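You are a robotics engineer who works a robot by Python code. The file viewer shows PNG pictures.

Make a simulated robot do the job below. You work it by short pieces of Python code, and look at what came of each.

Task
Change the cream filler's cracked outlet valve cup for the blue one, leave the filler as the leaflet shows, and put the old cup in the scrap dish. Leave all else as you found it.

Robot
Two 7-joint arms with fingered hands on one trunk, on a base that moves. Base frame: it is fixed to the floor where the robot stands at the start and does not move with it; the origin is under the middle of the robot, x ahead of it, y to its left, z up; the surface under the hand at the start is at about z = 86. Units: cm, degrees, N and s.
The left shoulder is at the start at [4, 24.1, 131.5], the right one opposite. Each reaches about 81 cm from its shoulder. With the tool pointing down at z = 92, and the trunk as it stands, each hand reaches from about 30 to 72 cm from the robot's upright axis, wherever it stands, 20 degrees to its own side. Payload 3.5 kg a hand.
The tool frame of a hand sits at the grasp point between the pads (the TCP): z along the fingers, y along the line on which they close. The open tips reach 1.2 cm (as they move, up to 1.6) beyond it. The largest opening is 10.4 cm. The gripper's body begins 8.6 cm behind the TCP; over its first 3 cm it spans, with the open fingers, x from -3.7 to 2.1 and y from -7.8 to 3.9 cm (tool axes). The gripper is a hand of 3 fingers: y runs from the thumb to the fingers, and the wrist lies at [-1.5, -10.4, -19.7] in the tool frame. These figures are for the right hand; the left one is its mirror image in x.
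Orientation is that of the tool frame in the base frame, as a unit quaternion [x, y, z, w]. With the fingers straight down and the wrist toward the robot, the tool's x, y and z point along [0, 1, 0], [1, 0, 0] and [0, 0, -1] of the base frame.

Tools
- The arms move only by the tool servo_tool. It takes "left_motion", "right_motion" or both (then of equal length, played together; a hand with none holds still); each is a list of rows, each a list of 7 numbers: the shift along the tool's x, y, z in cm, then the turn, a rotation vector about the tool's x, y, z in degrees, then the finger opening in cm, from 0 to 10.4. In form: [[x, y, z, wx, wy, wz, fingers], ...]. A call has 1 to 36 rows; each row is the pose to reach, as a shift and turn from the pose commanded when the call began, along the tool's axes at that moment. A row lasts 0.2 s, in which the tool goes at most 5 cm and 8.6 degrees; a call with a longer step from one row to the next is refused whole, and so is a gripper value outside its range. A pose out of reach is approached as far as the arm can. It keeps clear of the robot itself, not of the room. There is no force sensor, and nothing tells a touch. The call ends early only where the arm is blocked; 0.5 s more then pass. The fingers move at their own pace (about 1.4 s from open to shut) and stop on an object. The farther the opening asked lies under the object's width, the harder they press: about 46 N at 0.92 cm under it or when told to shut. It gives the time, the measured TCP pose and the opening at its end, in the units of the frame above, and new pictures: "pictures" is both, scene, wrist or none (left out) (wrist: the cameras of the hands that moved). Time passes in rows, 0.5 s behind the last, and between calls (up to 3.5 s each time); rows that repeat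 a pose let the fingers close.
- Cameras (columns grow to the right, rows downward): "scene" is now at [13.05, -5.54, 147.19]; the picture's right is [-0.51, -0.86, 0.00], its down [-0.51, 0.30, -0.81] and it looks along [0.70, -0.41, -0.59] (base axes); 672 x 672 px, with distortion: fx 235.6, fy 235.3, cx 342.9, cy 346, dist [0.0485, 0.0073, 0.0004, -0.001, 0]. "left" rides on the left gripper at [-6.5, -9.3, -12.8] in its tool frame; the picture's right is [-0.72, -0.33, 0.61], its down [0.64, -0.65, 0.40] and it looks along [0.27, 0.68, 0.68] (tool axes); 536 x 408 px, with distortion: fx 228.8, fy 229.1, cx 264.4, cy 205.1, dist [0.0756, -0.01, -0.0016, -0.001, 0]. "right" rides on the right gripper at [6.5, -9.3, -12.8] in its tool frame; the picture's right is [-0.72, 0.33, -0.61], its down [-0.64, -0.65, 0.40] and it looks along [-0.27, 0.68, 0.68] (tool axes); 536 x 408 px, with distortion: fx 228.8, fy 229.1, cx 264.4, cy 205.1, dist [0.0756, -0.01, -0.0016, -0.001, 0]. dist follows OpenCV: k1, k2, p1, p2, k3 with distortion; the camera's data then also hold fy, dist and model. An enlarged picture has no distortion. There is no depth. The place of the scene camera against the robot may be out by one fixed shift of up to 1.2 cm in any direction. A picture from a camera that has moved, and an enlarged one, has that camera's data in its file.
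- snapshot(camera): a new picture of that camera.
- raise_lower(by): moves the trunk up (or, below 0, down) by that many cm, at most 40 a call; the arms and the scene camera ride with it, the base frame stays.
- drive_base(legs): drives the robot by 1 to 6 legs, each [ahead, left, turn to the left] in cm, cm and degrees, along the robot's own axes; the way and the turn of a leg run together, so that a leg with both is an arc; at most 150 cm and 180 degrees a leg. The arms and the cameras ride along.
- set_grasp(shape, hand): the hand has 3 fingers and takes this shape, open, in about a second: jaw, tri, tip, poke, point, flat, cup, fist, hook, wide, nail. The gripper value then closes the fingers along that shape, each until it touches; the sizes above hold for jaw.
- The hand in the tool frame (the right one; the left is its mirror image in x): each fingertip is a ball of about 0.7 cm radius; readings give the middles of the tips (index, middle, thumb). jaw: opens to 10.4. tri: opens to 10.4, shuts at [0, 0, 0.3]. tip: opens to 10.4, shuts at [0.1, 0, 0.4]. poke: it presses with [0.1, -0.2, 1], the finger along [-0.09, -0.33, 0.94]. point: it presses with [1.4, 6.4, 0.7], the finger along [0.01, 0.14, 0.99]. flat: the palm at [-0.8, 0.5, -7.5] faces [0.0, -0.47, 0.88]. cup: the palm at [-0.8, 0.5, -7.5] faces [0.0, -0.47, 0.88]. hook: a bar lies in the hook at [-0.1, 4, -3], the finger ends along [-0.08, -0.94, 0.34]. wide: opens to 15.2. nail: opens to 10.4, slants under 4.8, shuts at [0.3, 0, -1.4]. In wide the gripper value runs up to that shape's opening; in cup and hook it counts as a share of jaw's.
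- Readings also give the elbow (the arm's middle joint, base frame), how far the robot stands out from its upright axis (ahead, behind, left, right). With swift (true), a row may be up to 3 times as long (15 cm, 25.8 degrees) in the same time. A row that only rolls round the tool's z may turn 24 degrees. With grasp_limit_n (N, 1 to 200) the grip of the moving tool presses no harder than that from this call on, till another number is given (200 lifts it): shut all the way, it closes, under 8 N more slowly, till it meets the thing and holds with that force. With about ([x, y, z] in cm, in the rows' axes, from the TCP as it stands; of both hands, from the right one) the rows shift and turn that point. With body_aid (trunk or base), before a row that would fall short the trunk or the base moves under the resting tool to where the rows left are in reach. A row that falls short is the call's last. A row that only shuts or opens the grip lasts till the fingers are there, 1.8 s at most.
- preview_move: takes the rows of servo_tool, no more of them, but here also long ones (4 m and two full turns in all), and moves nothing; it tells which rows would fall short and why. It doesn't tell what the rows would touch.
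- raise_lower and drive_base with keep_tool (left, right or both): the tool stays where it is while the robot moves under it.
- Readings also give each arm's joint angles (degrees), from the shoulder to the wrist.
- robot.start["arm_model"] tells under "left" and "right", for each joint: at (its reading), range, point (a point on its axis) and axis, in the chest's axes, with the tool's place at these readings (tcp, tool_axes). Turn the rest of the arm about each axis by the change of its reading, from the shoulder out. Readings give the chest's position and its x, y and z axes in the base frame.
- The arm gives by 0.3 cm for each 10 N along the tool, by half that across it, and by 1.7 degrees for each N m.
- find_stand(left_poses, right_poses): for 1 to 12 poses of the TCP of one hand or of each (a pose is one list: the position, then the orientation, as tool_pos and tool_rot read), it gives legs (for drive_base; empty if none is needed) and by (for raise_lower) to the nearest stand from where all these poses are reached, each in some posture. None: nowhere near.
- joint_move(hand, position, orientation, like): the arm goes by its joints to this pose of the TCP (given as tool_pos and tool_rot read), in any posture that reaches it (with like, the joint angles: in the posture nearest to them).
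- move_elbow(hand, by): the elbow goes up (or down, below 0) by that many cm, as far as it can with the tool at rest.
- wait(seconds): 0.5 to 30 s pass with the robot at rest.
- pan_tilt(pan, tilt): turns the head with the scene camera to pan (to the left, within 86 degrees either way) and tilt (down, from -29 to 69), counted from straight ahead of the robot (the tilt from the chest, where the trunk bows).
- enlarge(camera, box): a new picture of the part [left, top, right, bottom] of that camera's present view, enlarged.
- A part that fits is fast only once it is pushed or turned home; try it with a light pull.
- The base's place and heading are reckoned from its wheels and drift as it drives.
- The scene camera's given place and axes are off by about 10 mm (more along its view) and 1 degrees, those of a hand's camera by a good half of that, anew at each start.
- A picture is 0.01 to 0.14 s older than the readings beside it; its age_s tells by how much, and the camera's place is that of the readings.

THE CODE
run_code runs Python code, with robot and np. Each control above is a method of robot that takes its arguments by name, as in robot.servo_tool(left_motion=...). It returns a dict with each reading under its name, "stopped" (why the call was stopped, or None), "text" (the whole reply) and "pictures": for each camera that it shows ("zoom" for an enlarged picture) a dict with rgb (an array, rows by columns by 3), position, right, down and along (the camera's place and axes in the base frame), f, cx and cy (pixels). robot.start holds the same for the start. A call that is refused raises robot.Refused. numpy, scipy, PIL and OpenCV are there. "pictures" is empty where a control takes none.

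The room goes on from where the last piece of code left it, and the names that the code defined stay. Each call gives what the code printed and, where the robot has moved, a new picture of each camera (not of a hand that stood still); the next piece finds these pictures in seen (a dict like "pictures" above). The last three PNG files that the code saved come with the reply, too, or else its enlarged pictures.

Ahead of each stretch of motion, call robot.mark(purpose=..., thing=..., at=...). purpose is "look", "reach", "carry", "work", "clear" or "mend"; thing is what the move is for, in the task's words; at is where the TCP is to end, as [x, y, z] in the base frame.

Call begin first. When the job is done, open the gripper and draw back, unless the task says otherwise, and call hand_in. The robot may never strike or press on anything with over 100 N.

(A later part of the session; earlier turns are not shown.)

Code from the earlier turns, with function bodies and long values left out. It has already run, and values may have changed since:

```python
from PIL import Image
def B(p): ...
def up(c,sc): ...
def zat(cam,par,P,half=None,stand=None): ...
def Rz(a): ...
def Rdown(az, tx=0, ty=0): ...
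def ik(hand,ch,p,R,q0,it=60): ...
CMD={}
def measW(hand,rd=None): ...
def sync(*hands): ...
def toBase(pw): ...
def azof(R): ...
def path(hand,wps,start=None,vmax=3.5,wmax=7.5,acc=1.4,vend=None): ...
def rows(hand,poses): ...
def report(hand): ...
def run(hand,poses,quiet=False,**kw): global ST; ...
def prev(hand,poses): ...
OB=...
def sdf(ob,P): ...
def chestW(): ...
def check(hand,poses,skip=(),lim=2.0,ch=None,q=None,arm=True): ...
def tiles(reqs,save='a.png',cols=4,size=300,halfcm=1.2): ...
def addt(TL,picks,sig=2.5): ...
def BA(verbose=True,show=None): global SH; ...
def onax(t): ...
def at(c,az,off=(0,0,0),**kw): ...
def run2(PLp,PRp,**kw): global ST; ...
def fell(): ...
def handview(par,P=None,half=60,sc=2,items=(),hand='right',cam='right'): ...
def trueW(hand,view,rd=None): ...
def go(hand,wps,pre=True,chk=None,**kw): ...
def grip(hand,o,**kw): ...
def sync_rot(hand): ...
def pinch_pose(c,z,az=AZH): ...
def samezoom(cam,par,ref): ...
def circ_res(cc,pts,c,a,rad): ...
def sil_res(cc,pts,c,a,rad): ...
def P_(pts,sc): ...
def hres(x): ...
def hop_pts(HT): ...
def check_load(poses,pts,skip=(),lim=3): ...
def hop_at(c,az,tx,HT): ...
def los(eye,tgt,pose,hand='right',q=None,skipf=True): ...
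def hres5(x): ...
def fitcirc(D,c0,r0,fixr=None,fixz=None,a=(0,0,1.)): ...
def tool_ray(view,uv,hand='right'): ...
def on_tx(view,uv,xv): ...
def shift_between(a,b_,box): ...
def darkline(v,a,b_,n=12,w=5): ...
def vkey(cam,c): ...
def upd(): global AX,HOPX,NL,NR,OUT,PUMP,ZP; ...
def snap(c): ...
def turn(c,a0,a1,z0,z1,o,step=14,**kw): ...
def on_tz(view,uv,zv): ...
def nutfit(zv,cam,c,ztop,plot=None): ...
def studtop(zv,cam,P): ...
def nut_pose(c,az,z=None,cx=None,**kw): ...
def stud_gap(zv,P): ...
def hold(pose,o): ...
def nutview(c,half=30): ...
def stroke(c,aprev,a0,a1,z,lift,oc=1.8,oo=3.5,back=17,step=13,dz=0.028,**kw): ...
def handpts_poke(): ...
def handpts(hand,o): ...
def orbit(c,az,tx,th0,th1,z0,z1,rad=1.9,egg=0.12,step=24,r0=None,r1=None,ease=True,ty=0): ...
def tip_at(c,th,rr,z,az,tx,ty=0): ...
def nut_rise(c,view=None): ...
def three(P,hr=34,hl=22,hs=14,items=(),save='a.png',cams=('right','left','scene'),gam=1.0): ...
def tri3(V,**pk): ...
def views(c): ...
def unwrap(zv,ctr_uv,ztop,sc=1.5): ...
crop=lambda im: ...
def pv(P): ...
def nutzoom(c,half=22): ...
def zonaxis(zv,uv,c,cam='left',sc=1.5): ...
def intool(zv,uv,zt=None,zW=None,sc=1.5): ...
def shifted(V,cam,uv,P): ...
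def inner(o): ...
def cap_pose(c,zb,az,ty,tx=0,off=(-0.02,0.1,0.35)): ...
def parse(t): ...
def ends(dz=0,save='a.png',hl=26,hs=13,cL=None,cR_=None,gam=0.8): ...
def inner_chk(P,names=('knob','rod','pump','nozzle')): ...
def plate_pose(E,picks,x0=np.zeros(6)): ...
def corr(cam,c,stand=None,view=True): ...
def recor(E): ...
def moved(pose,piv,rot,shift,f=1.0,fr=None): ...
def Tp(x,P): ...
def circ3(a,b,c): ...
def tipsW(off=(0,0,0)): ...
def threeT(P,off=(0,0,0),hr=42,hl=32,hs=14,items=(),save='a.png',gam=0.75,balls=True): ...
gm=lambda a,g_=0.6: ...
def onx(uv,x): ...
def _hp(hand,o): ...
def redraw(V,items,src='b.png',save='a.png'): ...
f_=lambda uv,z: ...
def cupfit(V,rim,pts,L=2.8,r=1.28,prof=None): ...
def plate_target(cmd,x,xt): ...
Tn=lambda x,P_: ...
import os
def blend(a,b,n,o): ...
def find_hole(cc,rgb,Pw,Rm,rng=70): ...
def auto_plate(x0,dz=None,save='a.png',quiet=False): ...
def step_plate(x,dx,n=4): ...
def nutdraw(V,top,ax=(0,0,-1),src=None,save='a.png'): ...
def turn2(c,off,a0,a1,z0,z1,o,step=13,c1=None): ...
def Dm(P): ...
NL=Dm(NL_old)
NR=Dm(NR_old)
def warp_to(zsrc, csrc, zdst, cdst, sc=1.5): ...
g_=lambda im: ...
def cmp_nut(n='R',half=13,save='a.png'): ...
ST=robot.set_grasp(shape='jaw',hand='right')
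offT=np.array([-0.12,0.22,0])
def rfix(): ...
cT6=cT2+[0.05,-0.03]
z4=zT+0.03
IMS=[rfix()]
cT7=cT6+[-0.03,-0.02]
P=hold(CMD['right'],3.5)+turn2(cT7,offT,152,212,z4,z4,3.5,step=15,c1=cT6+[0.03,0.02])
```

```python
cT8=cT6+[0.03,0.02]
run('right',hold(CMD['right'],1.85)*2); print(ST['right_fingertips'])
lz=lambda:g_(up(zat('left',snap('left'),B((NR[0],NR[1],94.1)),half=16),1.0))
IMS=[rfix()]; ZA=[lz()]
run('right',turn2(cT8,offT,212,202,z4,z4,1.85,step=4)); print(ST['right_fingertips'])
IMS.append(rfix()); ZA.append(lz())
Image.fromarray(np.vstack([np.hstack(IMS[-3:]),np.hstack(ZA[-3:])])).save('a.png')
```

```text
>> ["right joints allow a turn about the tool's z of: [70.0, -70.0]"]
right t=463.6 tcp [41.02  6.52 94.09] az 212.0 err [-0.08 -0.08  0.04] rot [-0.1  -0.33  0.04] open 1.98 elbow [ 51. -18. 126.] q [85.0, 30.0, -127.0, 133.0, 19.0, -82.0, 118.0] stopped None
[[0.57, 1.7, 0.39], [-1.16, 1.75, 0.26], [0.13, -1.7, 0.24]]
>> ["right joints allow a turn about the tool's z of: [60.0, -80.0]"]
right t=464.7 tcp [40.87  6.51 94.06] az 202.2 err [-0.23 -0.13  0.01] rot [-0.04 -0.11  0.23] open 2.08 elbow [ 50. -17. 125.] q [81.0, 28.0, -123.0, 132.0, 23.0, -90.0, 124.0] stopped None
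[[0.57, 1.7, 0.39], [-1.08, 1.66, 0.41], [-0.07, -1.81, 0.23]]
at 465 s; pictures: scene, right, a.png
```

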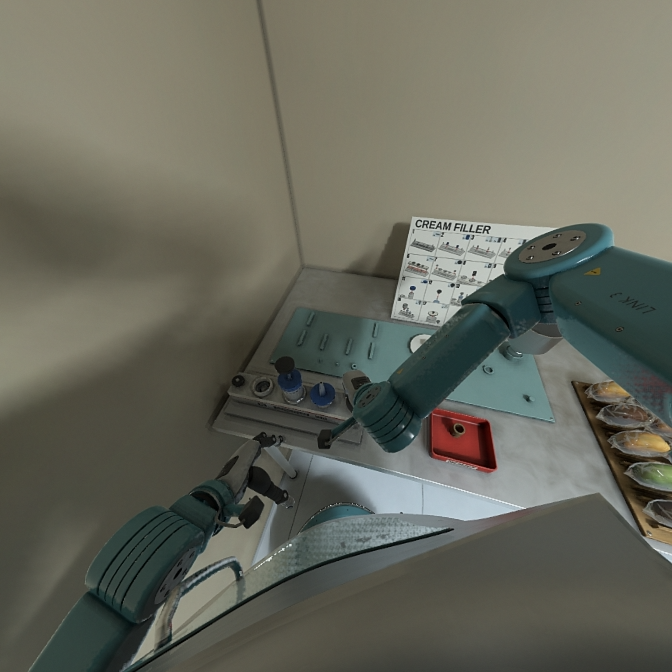

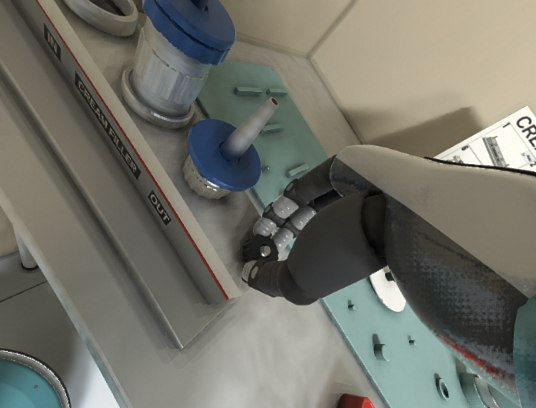

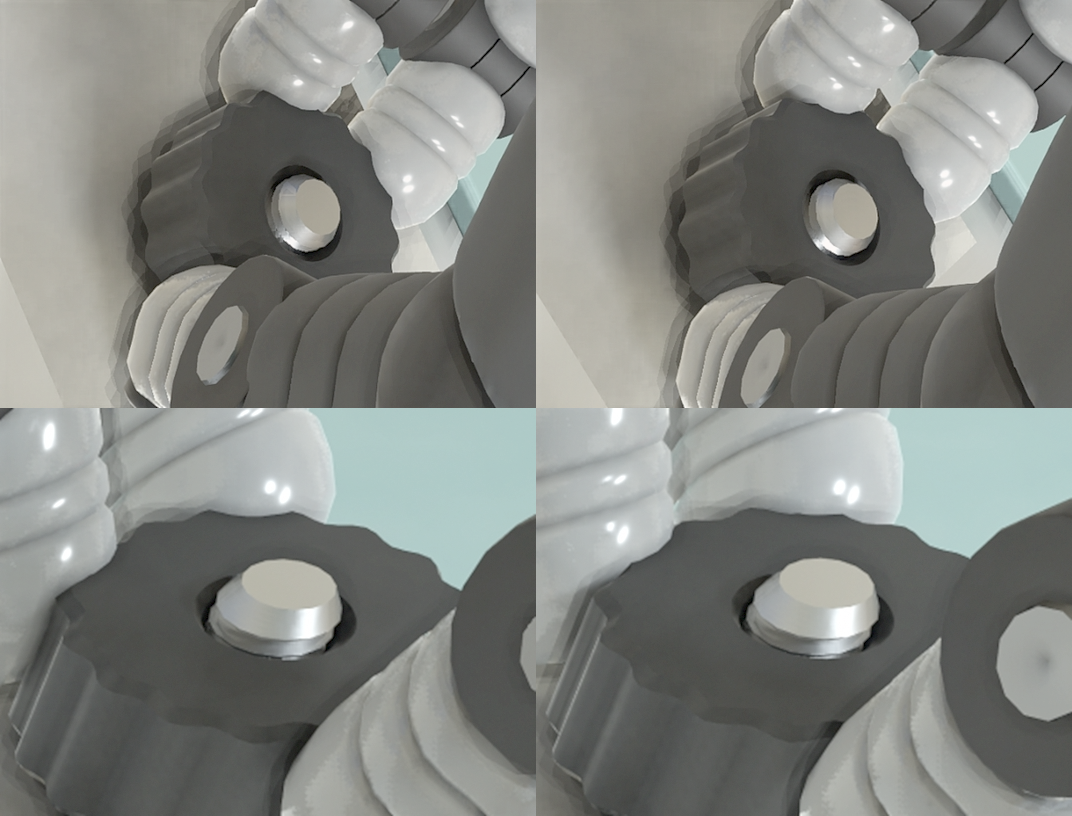

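```python
OB['nutR']=('c',NR[0],NR[1],1.35,92,94.35)
p0,R0=CMD['right']; p0=p0.copy()
cL=np.array([41.85,34.9])
for az in (225,240,255,270):
    g=at((cL[0],cL[1],94.02),az,offT); print(az,end=' '); check('right',[(g['p'],g['R'],3.5)],q=[70,-5,-92,64,50,-60,50])
g=at((cL[0],cL[1],94.02),250,offT)
w=[dict(p=p0+[0.1,-0.1,2.0],o=3.5,b=1,v=1.5),dict(p=[50,7,98],R=Rdown(225),b=4),dict(p=[54,23,99],R=Rdown(235),b=5),dict(p=[46.5,33.3,98.6],R=g['R'],b=3),dict(p=g['p']+[0.1,0,2.0],b=1),dict(p=g['p'],v=0.9)]
P=hold((p0,R0),3.5); P+=path('right',w,start=P[-1]); check('right',P); pv(P)
```

```text
225 1 rows; clearances {'neck': (1.52, 'thumb', 0), 'nutL': (0.31, 'fing', 0), 'body': (0.25, 'fing', 0), 'wall': (1.31, 'fing', 0)} ik err 0.0 end q [69.0, -7.0, -95.0, 70.0, 32.0, -67.0, 74.0]
240 1 rows; clearances {'neck': (0.84, 'thumb', 0), 'nutL': (0.3, 'fing', 0), 'body': (0.25, 'fing', 0), 'wall': (0.81, 'fing', 0)} ik err 0.0 end q [70.0, -3.0, -95.0, 72.0, 37.0, -57.0, 59.0]
255 1 rows; clearances {'neck': (0.39, 'thumb', 0), 'knob': (1.57, 'wrist', 0), 'nutL': (0.29, 'fing', 0), 'body': (0.25, 'fing', 0), 'wall': (0.58, 'fing', 0)} ik err 0.0 end q [70.0, -1.0, -94.0, 71.0, 47.0, -48.0, 38.0]
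270 1 rows; clearances {'neck': (0.23, 'thumb', 0), 'knob': (1.67, 'wrist', 0), 'nutL': (0.28, 'fing', 0), 'body': (0.3, 'thumb', 0), 'wall': (0.62, 'fing', 0)} ik err 0.0 end q [71.0, -1.0, -93.0, 66.0, 64.0, -42.0, 11.0]
19 rows; clearances {'nutR': (0.37, 'fing', 0), 'body': (0.25, 'fing', 18), 'wall': (0.62, 'fing', 17), 'neck': (0.51, 'thumb', 18), 'nutL': (0.29, 'fing', 17), 'knob': (1.73, 'wrist', 18)} ik err 0.02 end q [90.0, -8.0, -124.0, 72.0, 57.0, -33.0, 67.0]
every row is in reach
right fingertips at the last pose, as now bent (base frame): [[68.2, 4.4, 93.5], [69.4, 3.2, 93.5], [66.2, 1.4, 93.7]]
at 465 s; pictures: scene
```

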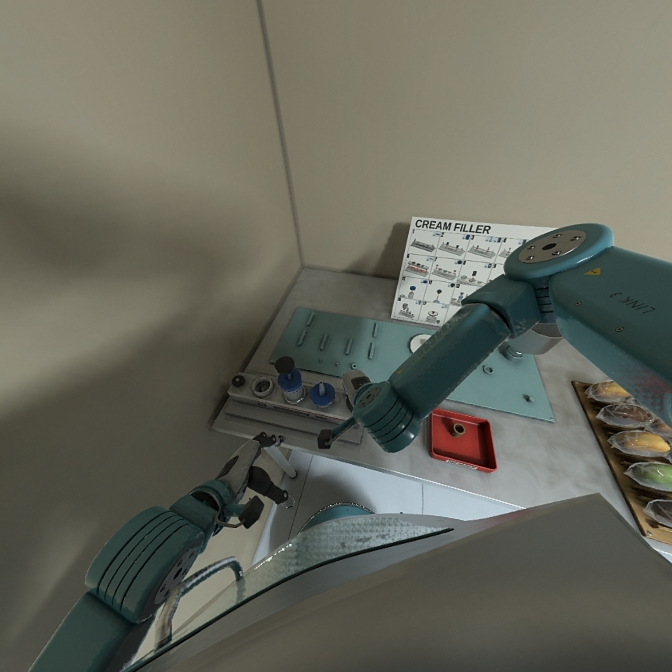

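```python
g=at((cL[0],cL[1],94.05),246,offT)
robot.mark(purpose='reach',thing='thumb nut',at=list(toBase(g['p'])))
w=[dict(p=p0+[0.1,-0.1,2.0],o=3.5,b=1,v=1.5),dict(p=[50,7,98],R=Rdown(225),b=4),dict(p=[54,23,99],R=Rdown(235),b=5),dict(p=[46.5,33.3,98.6],R=g['R'],b=3),dict(p=g['p']+[0.1,0,2.0],b=1),dict(p=g['p'],v=0.9)]
P=hold((p0,R0),3.5); P+=path('right',w,start=P[-1]); run('right',P)
V=threeT(np.array([NL[0],NL[1],94.0]),hr=44,hl=24,hs=13,balls=False)
```

```text
>> ["right joints allow a turn about the tool's z of: [60.0, -20.0]"]
right t=469.8 tcp [41.48 34.71 94.06] az 246.0 err [-0.17 -0.04  0.01] rot [-0.11 -0.34 -0.02] open 3.45 elbow [ 44.  -1. 123.] q [78.0, -4.0, -107.0, 72.0, 46.0, -47.0, 60.0] stopped None
at 470 s; pictures: scene, right, a.png
```

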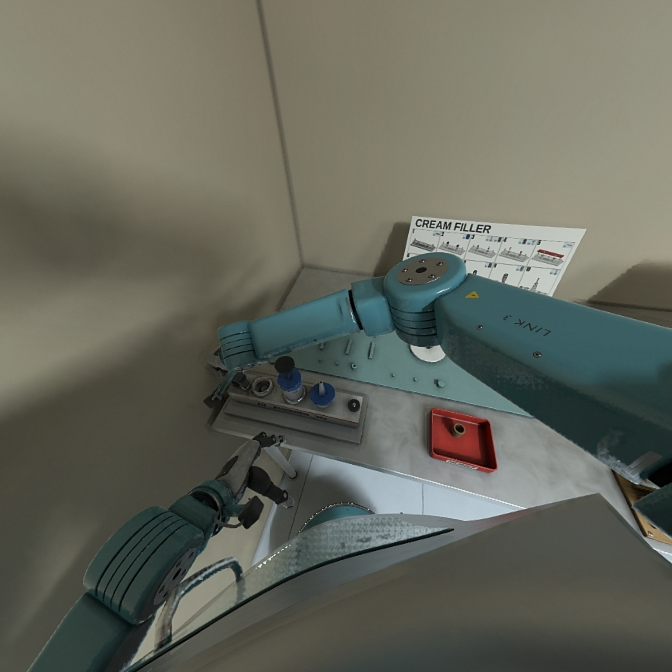

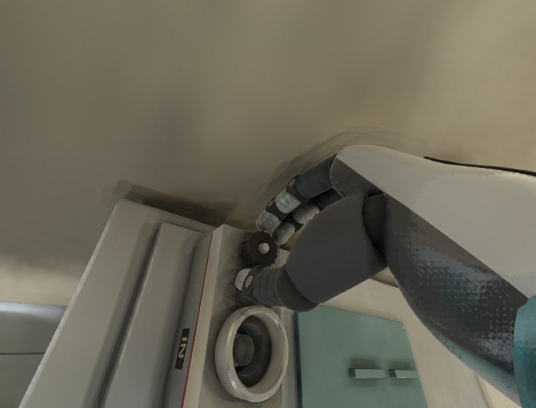

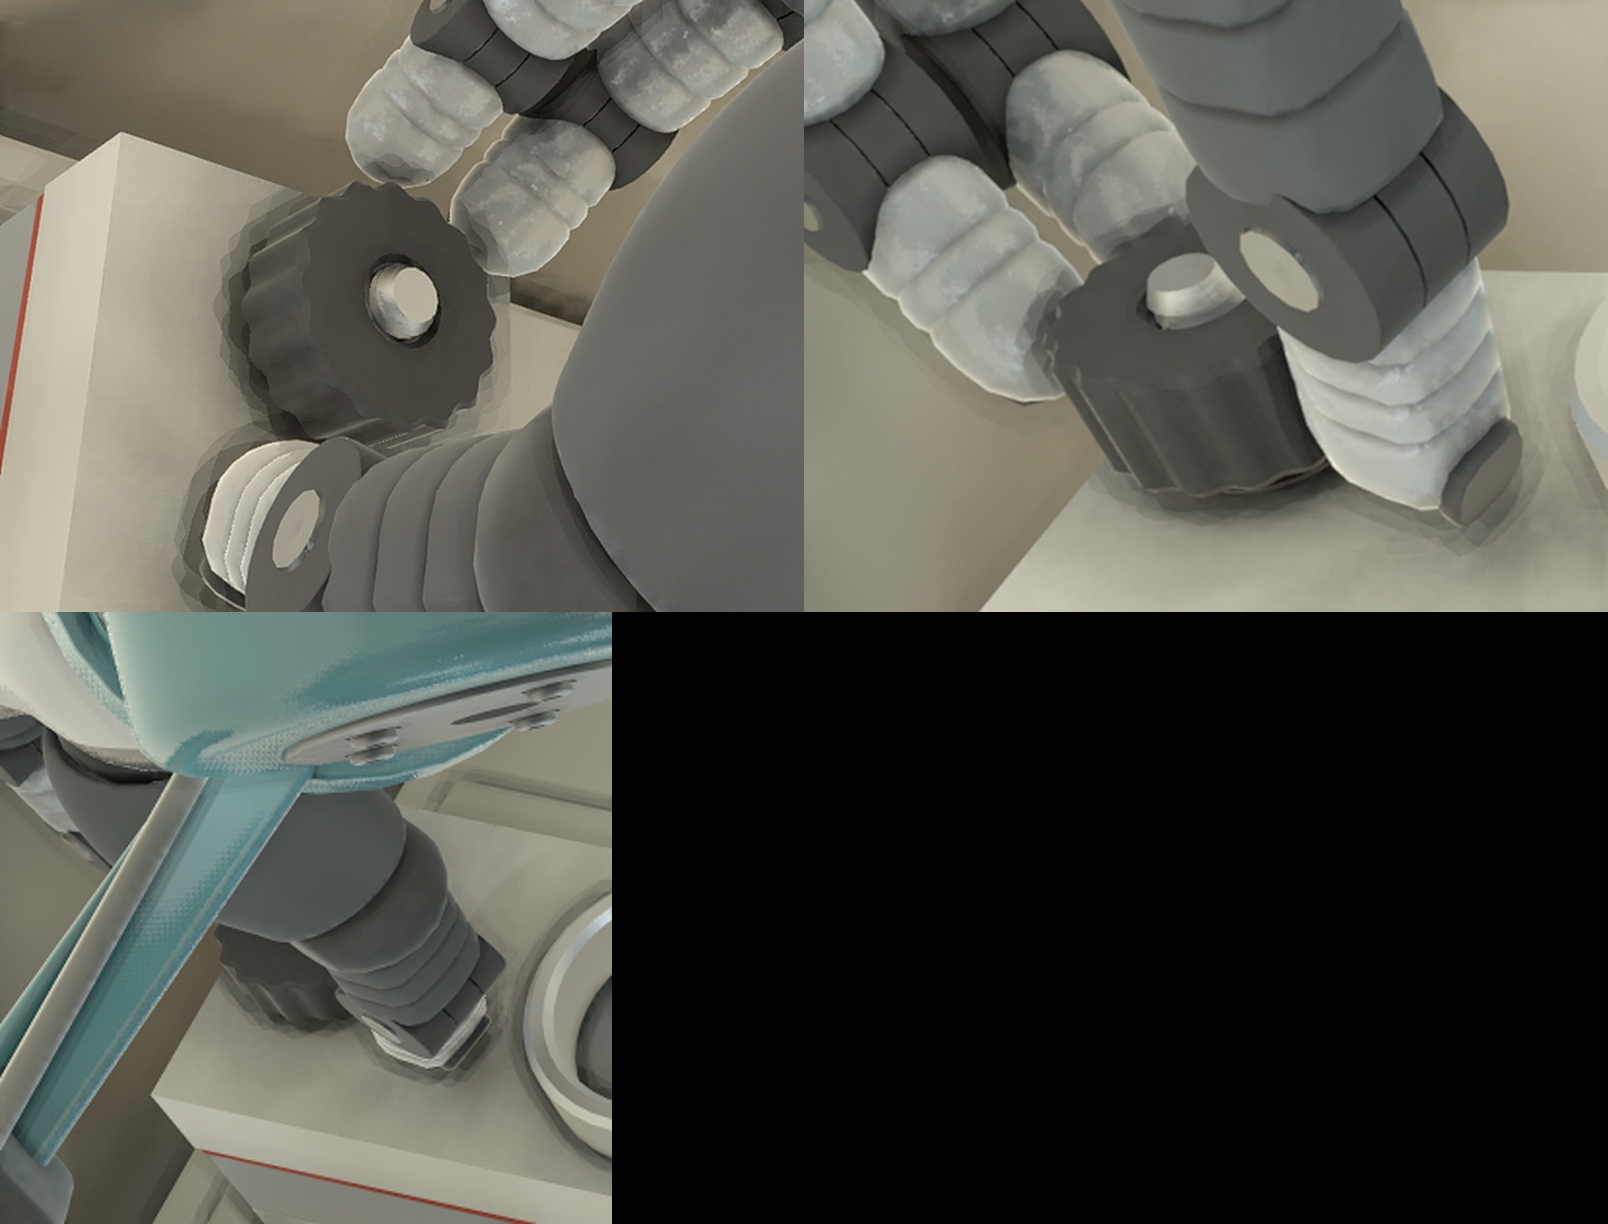

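```python
t_=intool(V['right'][2],(404,300),zW=94.08); print(t_)
robot.mark(purpose='work',thing='thumb nut',at=list(toBase(g['p'])))
p0,R0=CMD['right']; d=R0@np.array([t_[0]+0.03,t_[1]-0.22,0]); d=np.clip(d,-0.12,0.12); cL2=cL+d[:2]; print(d)
g=at((cL2[0],cL2[1],94.03),246,offT)
run('right',[(g['p'],g['R'],3.0),(g['p'],g['R'],1.85),(g['p'],g['R'],1.85)]); print(ST['right_fingertips'])
lz=lambda:g_(up(zat('left',snap('left'),B((NL[0],NL[1],93.8)),half=16),1.0))
IMS=[rfix()]; ZA=[lz()]
run('right',turn2(cL2,offT,246,234,94.03,94.03,1.85,step=4)); print(ST['right_fingertips'])
IMS.append(rfix()); ZA.append(lz())
Image.fromarray(np.vstack([np.hstack(IMS[-3:]),np.hstack(ZA[-3:])])).save('a.png')
```

```text
[-0.15  0.39 -0.02]
[0.12 0.11 0.  ]
>> ["right joints allow a turn about the tool's z of: [60.0, -20.0]"]
right t=471.3 tcp [41.66 34.82 93.9 ] az 246.0 err [-0.11 -0.04 -0.13] rot [-0.11 -0.34 -0.02] open 1.88 elbow [ 44.  -1. 123.] q [78.0, -4.0, -106.0, 72.0, 46.0, -48.0, 59.0] stopped None
[[0.25, 1.81, 0.42], [-1.09, 1.46, 0.32], [0.08, -1.77, 0.26]]
>> ["right joints allow a turn about the tool's z of: [40.0, -40.0]"]
right t=472.4 tcp [41.66 34.84 93.95] az 234.1 err [-0.08 -0.06 -0.08] rot [ 0.11 -0.01  0.09] open 1.95 elbow [ 43.  -1. 120.] q [71.0, -5.0, -97.0, 72.0, 36.0, -60.0, 66.0] stopped None
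[[0.57, 1.68, 0.44], [-1.09, 1.46, 0.32], [-0.19, -1.76, 0.37]]
at 472 s; pictures: scene, right, a.png
```

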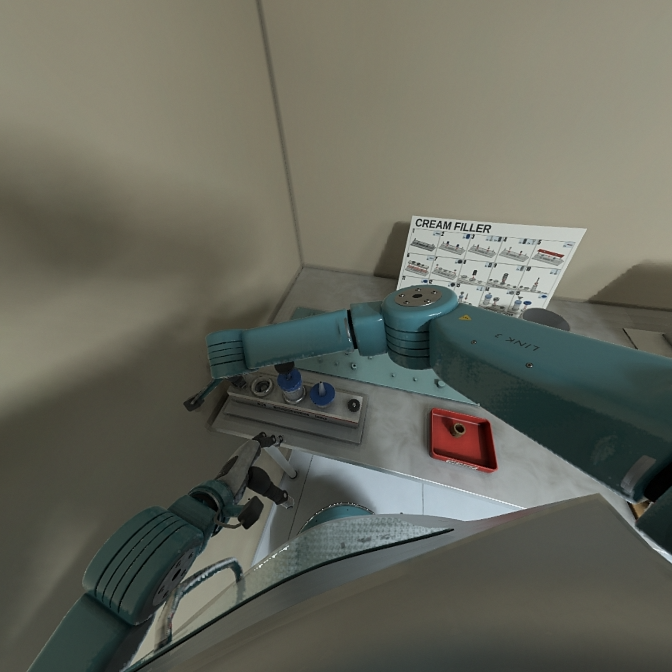

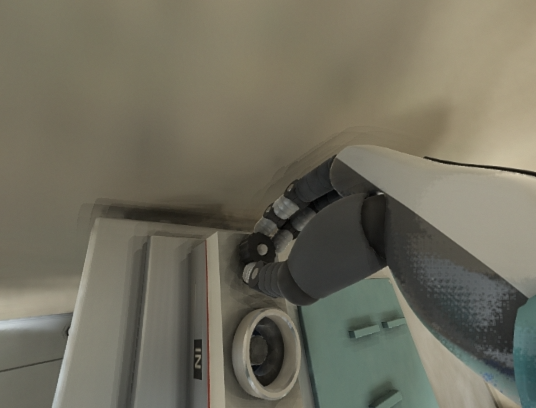

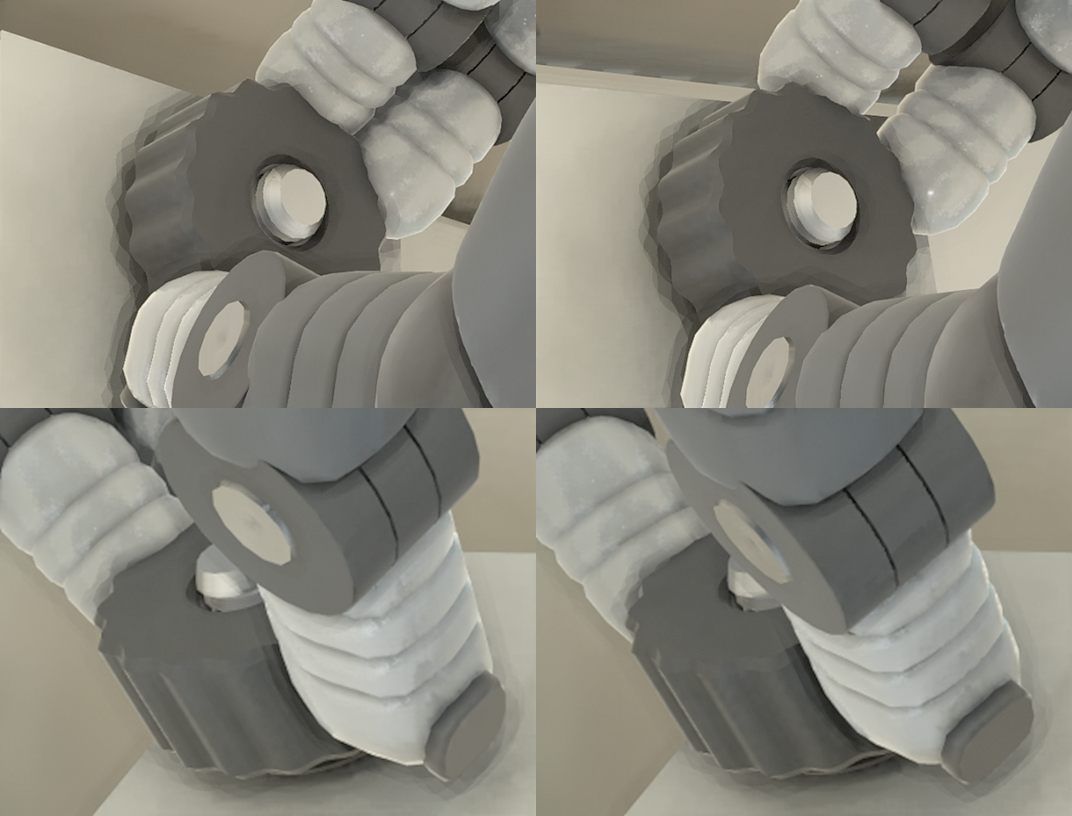

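```python
run('right',turn2(cL2+[-0.04,-0.03],offT,234,226,94.03,94.03,1.85,step=4)); print(ST['right_fingertips'])
IMS.append(rfix()); ZA.append(lz())
Image.fromarray(np.vstack([np.hstack(IMS[-3:]),np.hstack(ZA[-3:])])).save('a.png')
```

```text
>> ["right joints allow a turn about the tool's z of: [40.0, -80.0]"]
right t=473.3 tcp [41.69 34.78 93.95] az 226.1 err [-0.   -0.12 -0.08] rot [ 0.09 -0.13  0.1 ] open 1.95 elbow [ 41.  -1. 118.] q [68.0, -7.0, -93.0, 71.0, 30.0, -67.0, 72.0] stopped None
[[0.56, 1.83, 0.4], [-1.09, 1.46, 0.32], [-0.09, -1.77, 0.35]]
at 473 s; pictures: scene, right, a.png
```

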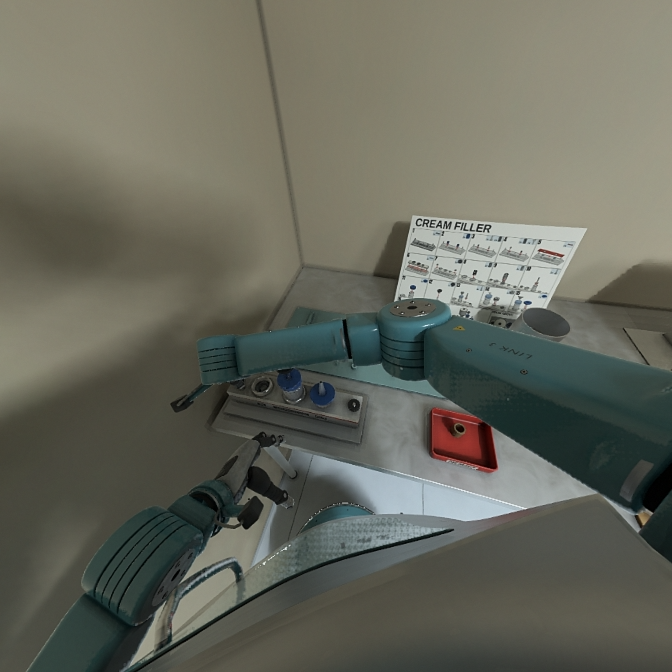

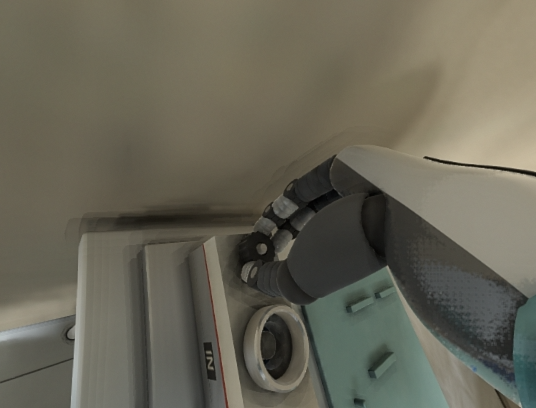

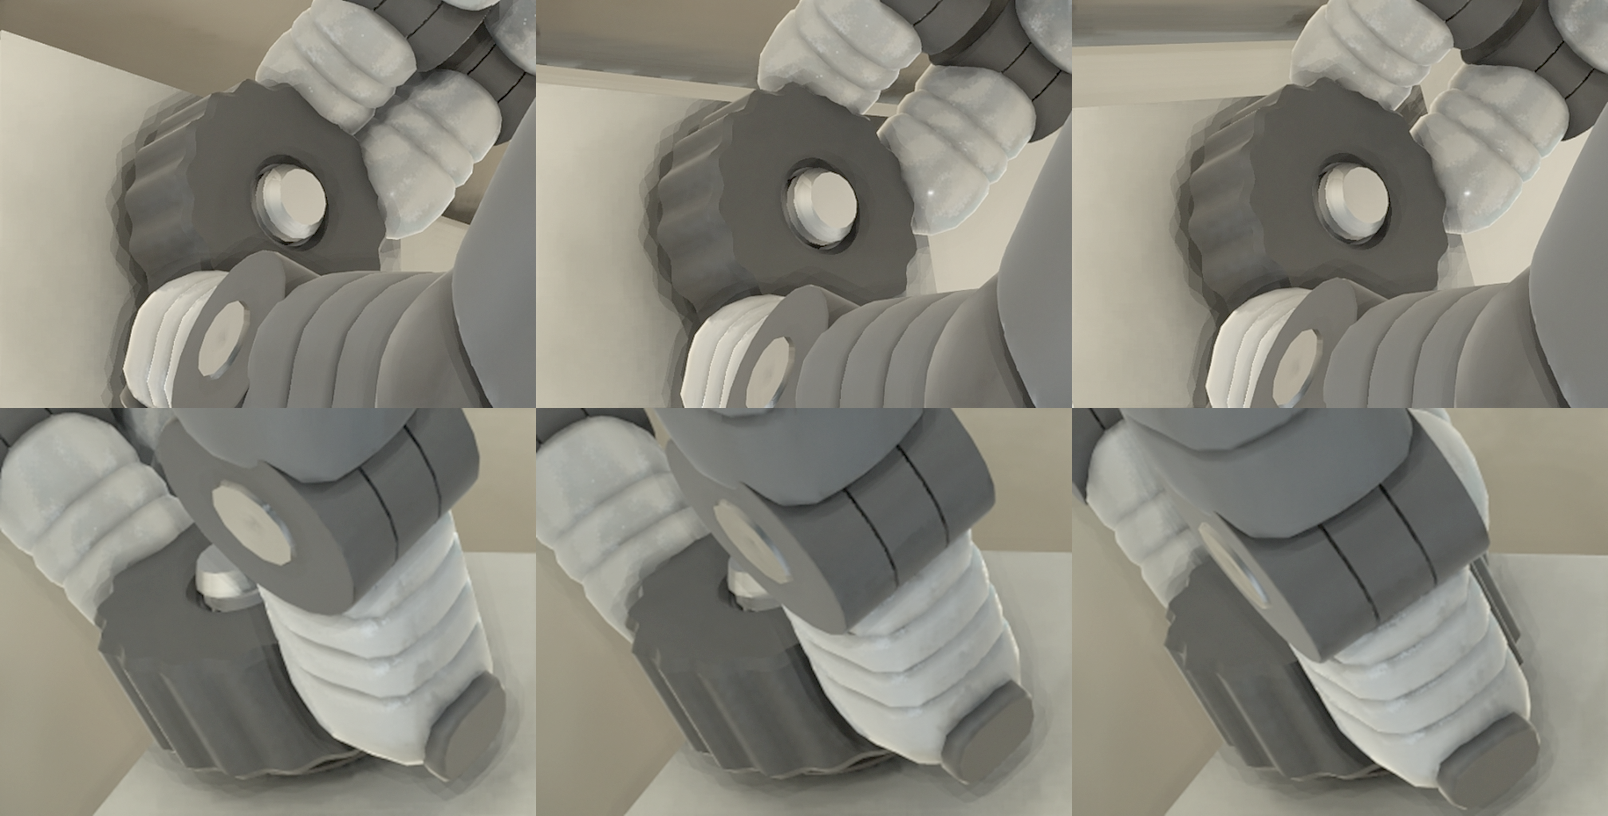

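```python
cL3=cL2+[-0.08,-0.05]
run('right',turn2(cL3,offT,226,210,94.03,94.03,1.85,step=5)); print(ST['right_fingertips'])
IMS.append(rfix()); ZA.append(lz())
Image.fromarray(np.vstack([np.hstack(IMS[-3:]),np.hstack(ZA[-3:])])).save('a.png')
```

```text
>> ["right joints allow a turn about the tool's z of: [20.0, -100.0]"]
right t=474.6 tcp [41.66 34.77 93.93] az 210.1 err [ 0.02 -0.18 -0.1 ] rot [ 0.07 -0.14  0.09] open 2.08 elbow [ 39.   1. 118.] q [66.0, -12.0, -91.0, 66.0, 26.0, -78.0, 84.0] stopped None
[[0.56, 1.83, 0.4], [-1.09, 1.46, 0.32], [-0.02, -1.89, 0.33]]
at 475 s; pictures: scene, right, a.png
```

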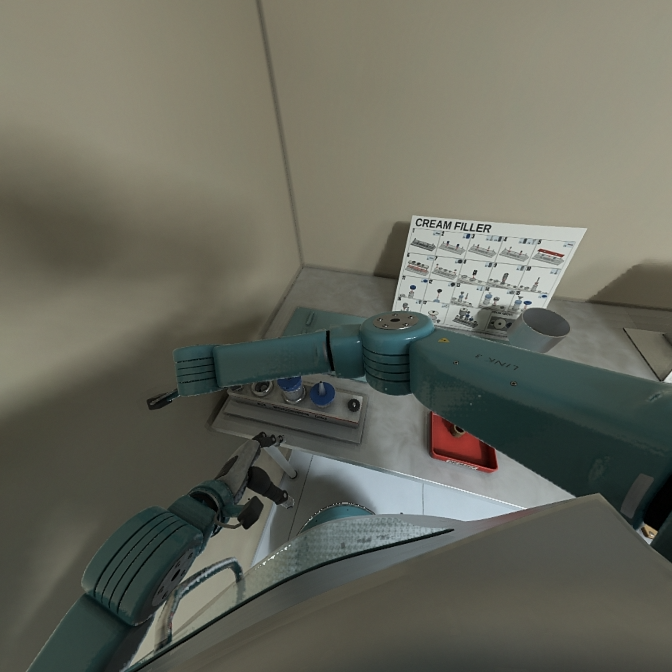

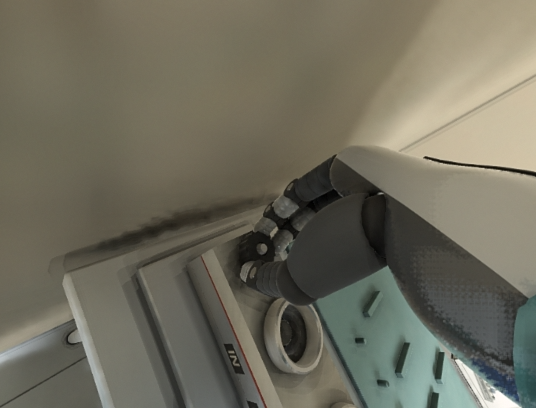

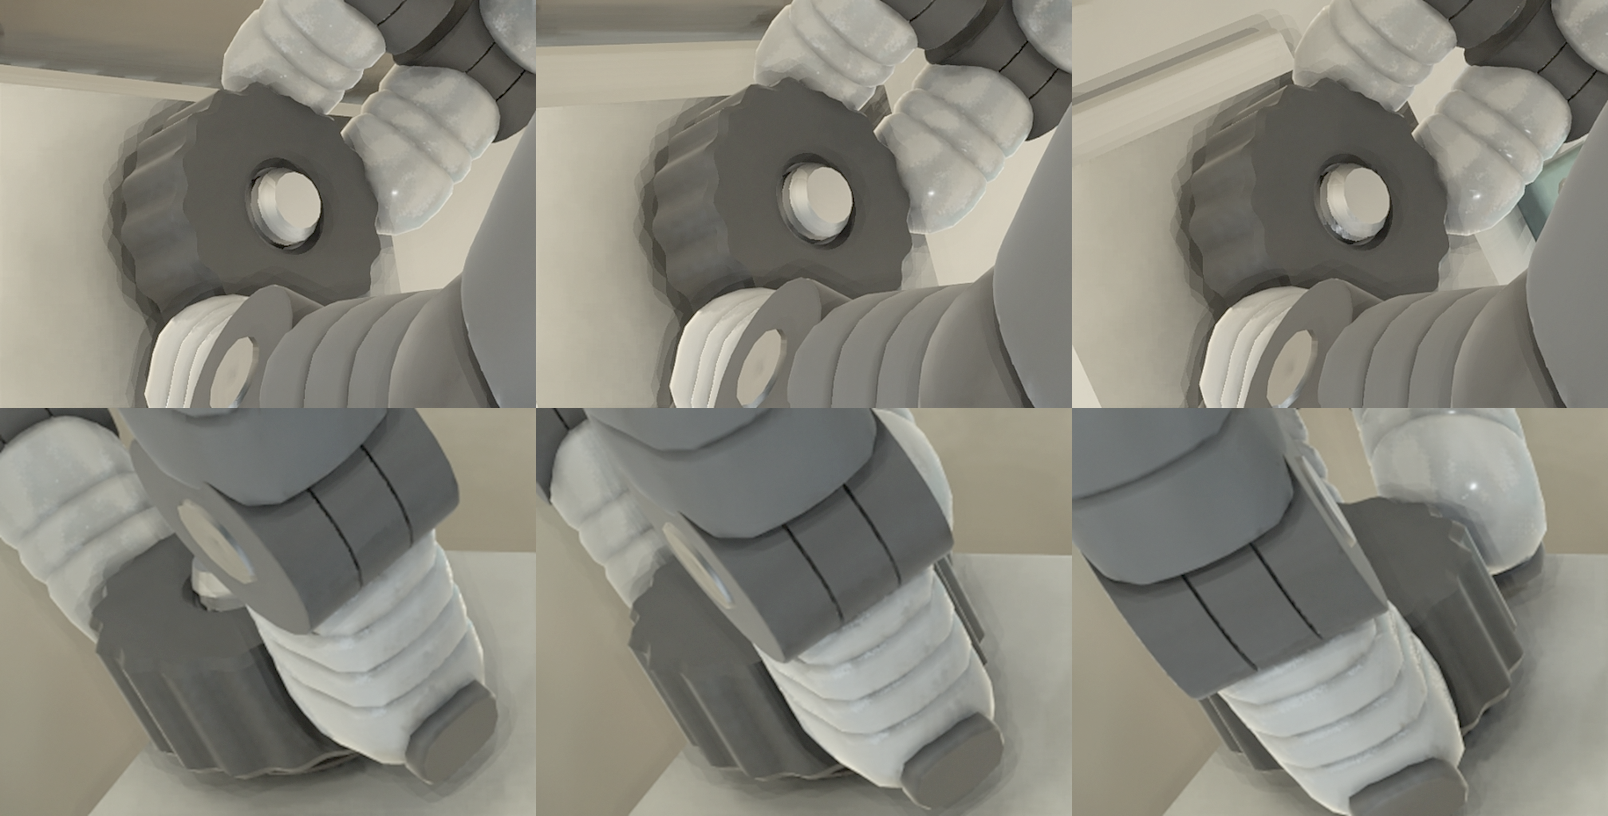

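```python
cL4=np.array([41.88,34.97])
P=hold(CMD['right'],3.4)+turn2(cL3,offT,210,280,94.03,94.05,3.4,step=15,c1=cL4)
check('right',P); pv(P); run('right',P)
z2_=cmp_nut('L',half=12,save='a.png')
V=threeT(np.array([NL[0],NL[1],94.0]),hr=44,hl=24,hs=13,balls=False,save='b.png')
```

```text
6 rows; clearances {'nutL': (0.28, 'fing', 5), 'body': (0.26, 'fing', 0), 'wall': (0.46, 'fing', 5), 'neck': (0.32, 'thumb', 4), 'knob': (1.66, 'wrist', 3)} ik err 0.0 end q [72.0, -2.0, -93.0, 61.0, 79.0, -41.0, -10.0]
every row is in reach
right fingertips at the last pose, as now bent (base frame): [[67.4, 4.6, 93.5], [69.0, 3.9, 93.7], [67.1, 0.9, 93.7]]
>> ["right joints allow a turn about the tool's z of: [90.0, -30.0]"]
right t=477.2 tcp [41.69 34.66 93.93] az 279.9 err [-0.11 -0.07 -0.12] rot [-0.12 -0.4  -0.09] open 3.25 elbow [ 44.  -2. 120.] q [71.0, -2.0, -92.0, 61.0, 77.0, -42.0, -9.0] stopped None
at 477 s; pictures: scene, right, a.png, b.png
```

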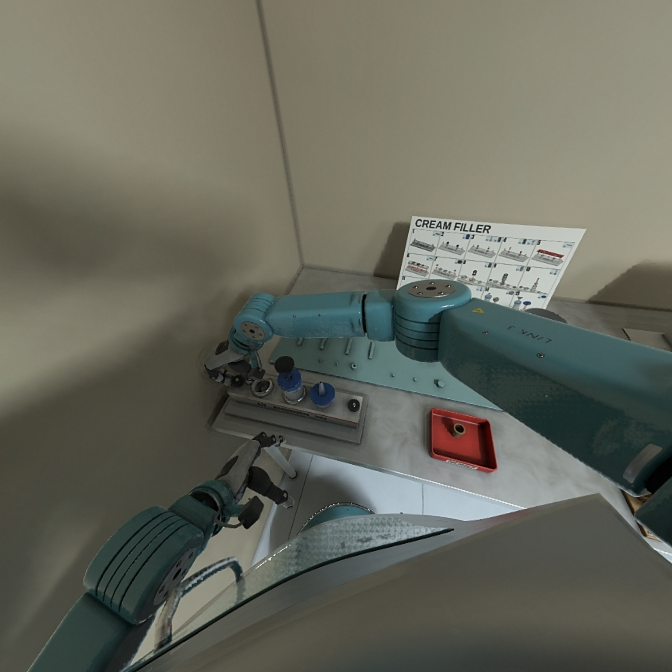

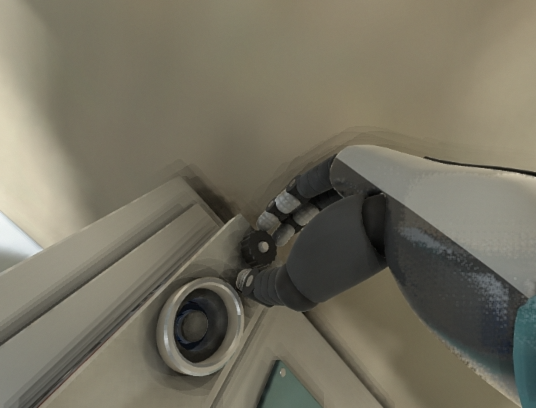

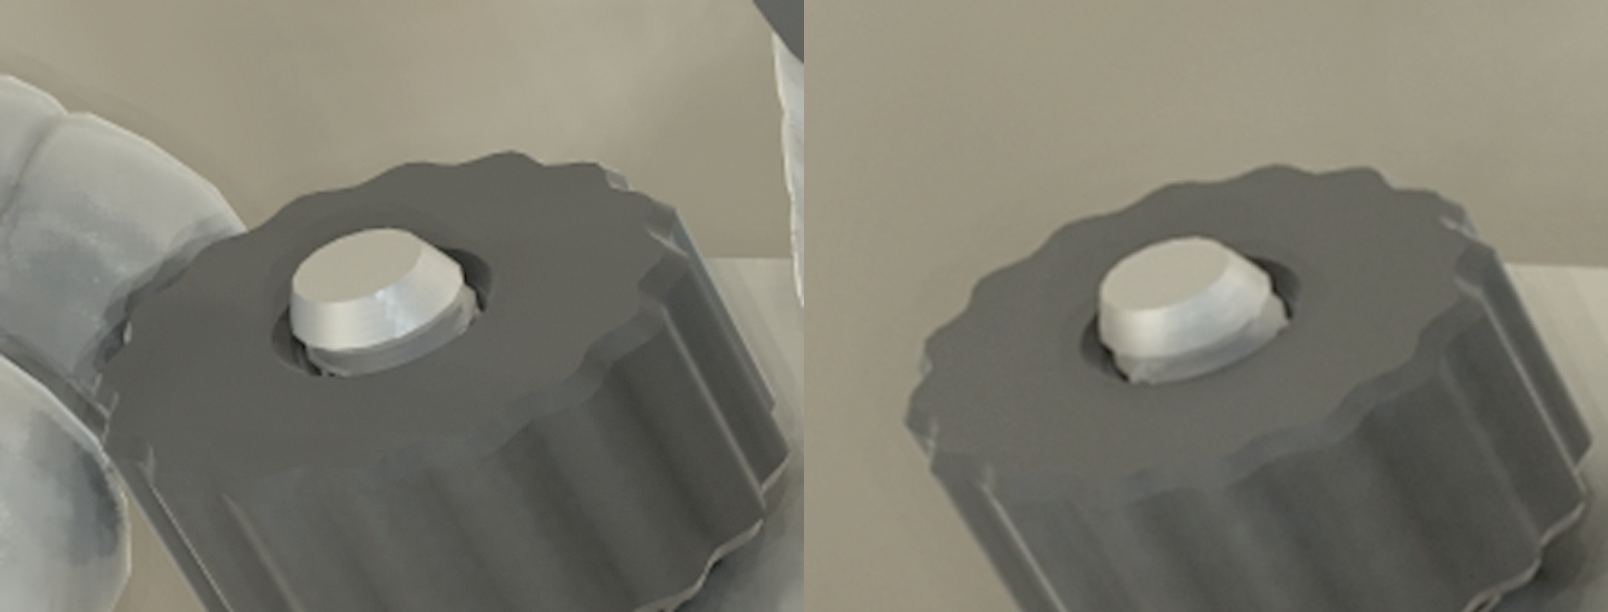

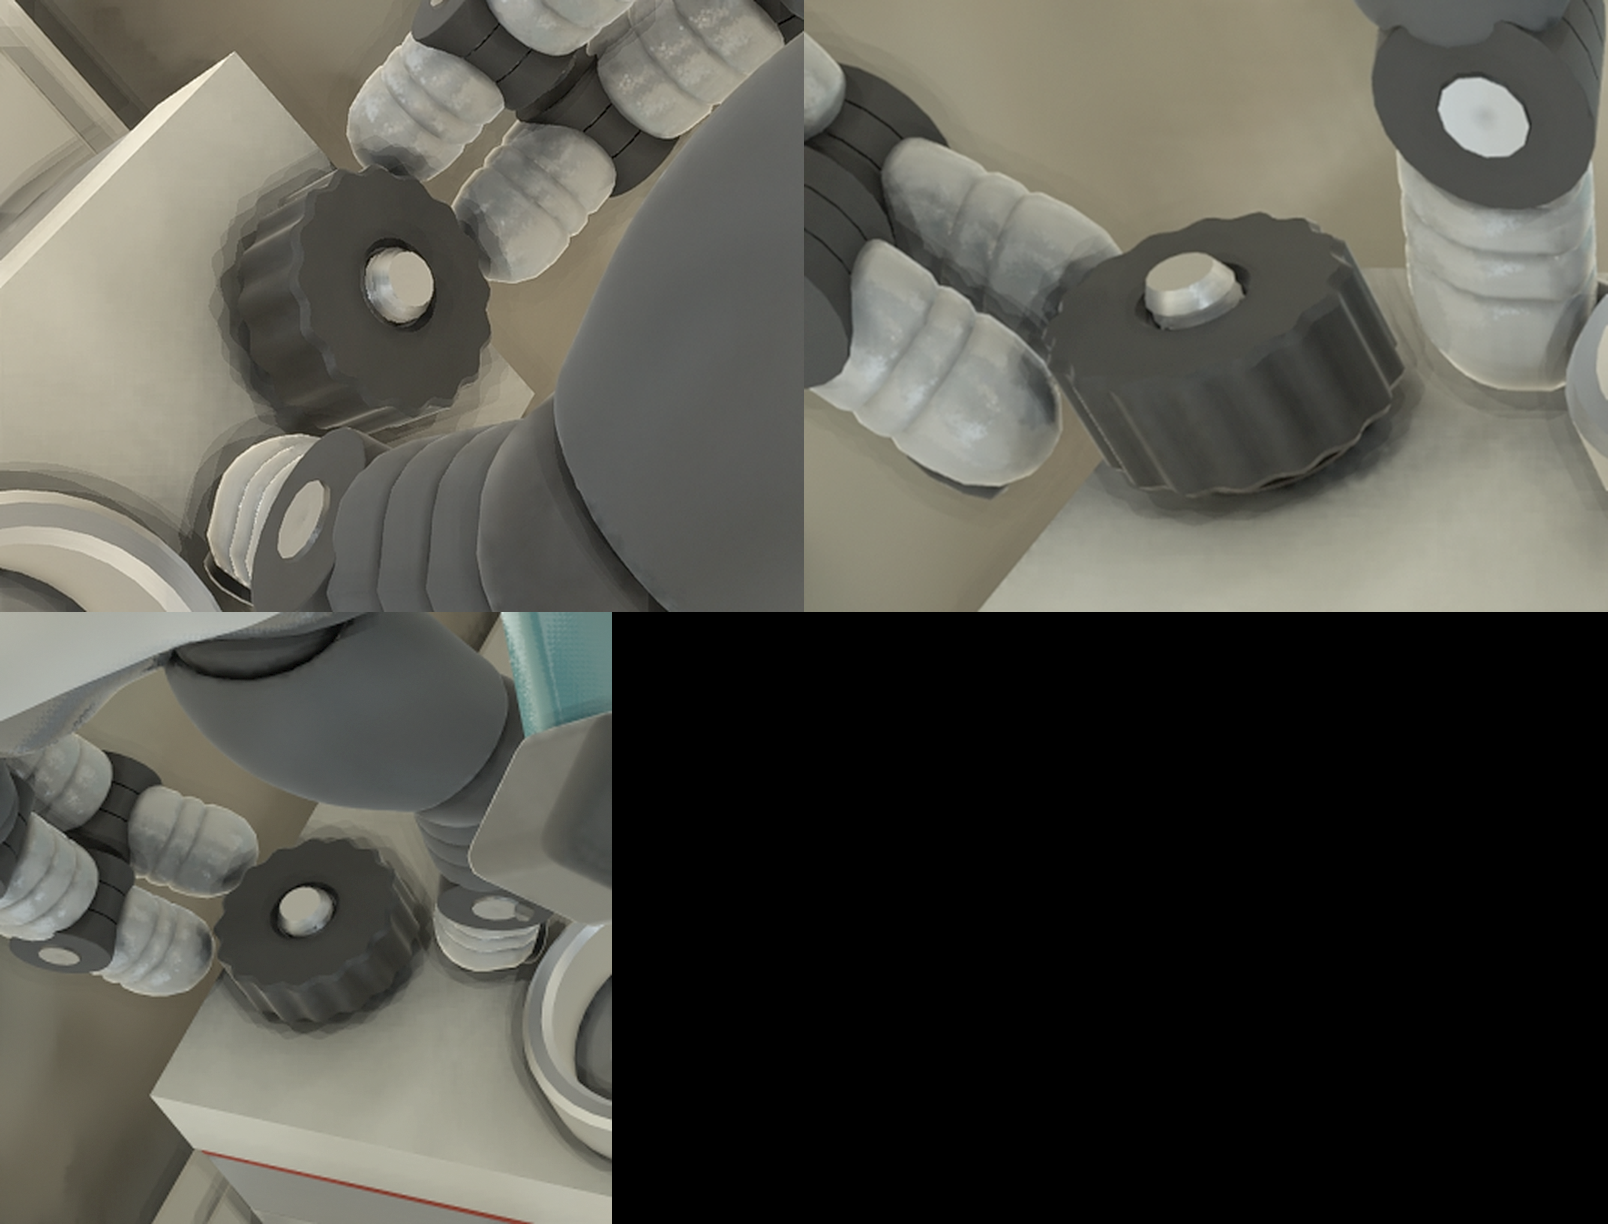

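```python
t_=intool(V['right'][2],(400,285),zW=94.08); print(t_)
p0,R0=CMD['right']; d=R0@np.array([t_[0]+0.1,t_[1]-0.3,0]); d=np.clip(d,-0.1,0.1); cL5=cL4+d[:2]; print(d)
g=at((cL5[0],cL5[1],94.05),280,offT)
run('right',[(g['p'],g['R'],3.0),(g['p'],g['R'],1.85),(g['p'],g['R'],1.85)]); print(ST['right_fingertips'])
IMS=[rfix()]; ZA=[lz()]
for a0,a1 in ((280,262),(262,248)):
    run('right',turn2(cL5,offT,a0,a1,94.05,94.05,1.85,step=5)); ft=np.array(ST['right_fingertips']); print(ft.tolist())
    IMS.append(rfix()); ZA.append(lz())
    if abs(ft[2,0])>0.32 or ft[0,0]>0.95: break
Image.fromarray(np.vstack([np.hstack(IMS[-3:]),np.hstack(ZA[-3:])])).save('a.png')
```

```text
[-0.    0.37 -0.15]
[-0.1   0.05  0.  ]
>> ["right joints allow a turn about the tool's z of: [90.0, -30.0]"]
right t=478.5 tcp [41.57 34.63 93.91] az 280.0 err [-0.13 -0.15 -0.14] rot [-0.26 -0.32  0.02] open 2.01 elbow [ 44.  -2. 120.] q [71.0, -2.0, -92.0, 61.0, 77.0, -42.0, -9.0] stopped None
[[0.68, 1.8, 0.35], [-1.08, 1.71, 0.31], [-0.03, -1.6, 0.21]]
>> ["right joints allow a turn about the tool's z of: [70.0, -50.0]"]
right t=479.8 tcp [41.41 34.73 93.96] az 262.3 err [-0.22 -0.09 -0.09] rot [-0.11 -0.02  0.34] open 2.18 elbow [ 44.  -3. 121.] q [72.0, -1.0, -96.0, 69.0, 56.0, -43.0, 28.0] stopped None
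[[0.56, 1.83, 0.39], [-1.08, 1.71, 0.31], [-0.08, -1.76, 0.13]]
>> ["right joints allow a turn about the tool's z of: [60.0, -60.0]"]
right t=480.9 tcp [41.5  34.82 93.96] az 248.4 err [-0.09 -0.04 -0.09] rot [0.23 0.12 0.45] open 2.3 elbow [ 43.  -3. 119.] q [69.0, -2.0, -93.0, 72.0, 41.0, -52.0, 47.0] stopped None
[[0.55, 1.8, 0.24], [-1.08, 1.71, 0.31], [-0.08, -1.76, 0.13]]
at 481 s; pictures: scene, right, a.png
```

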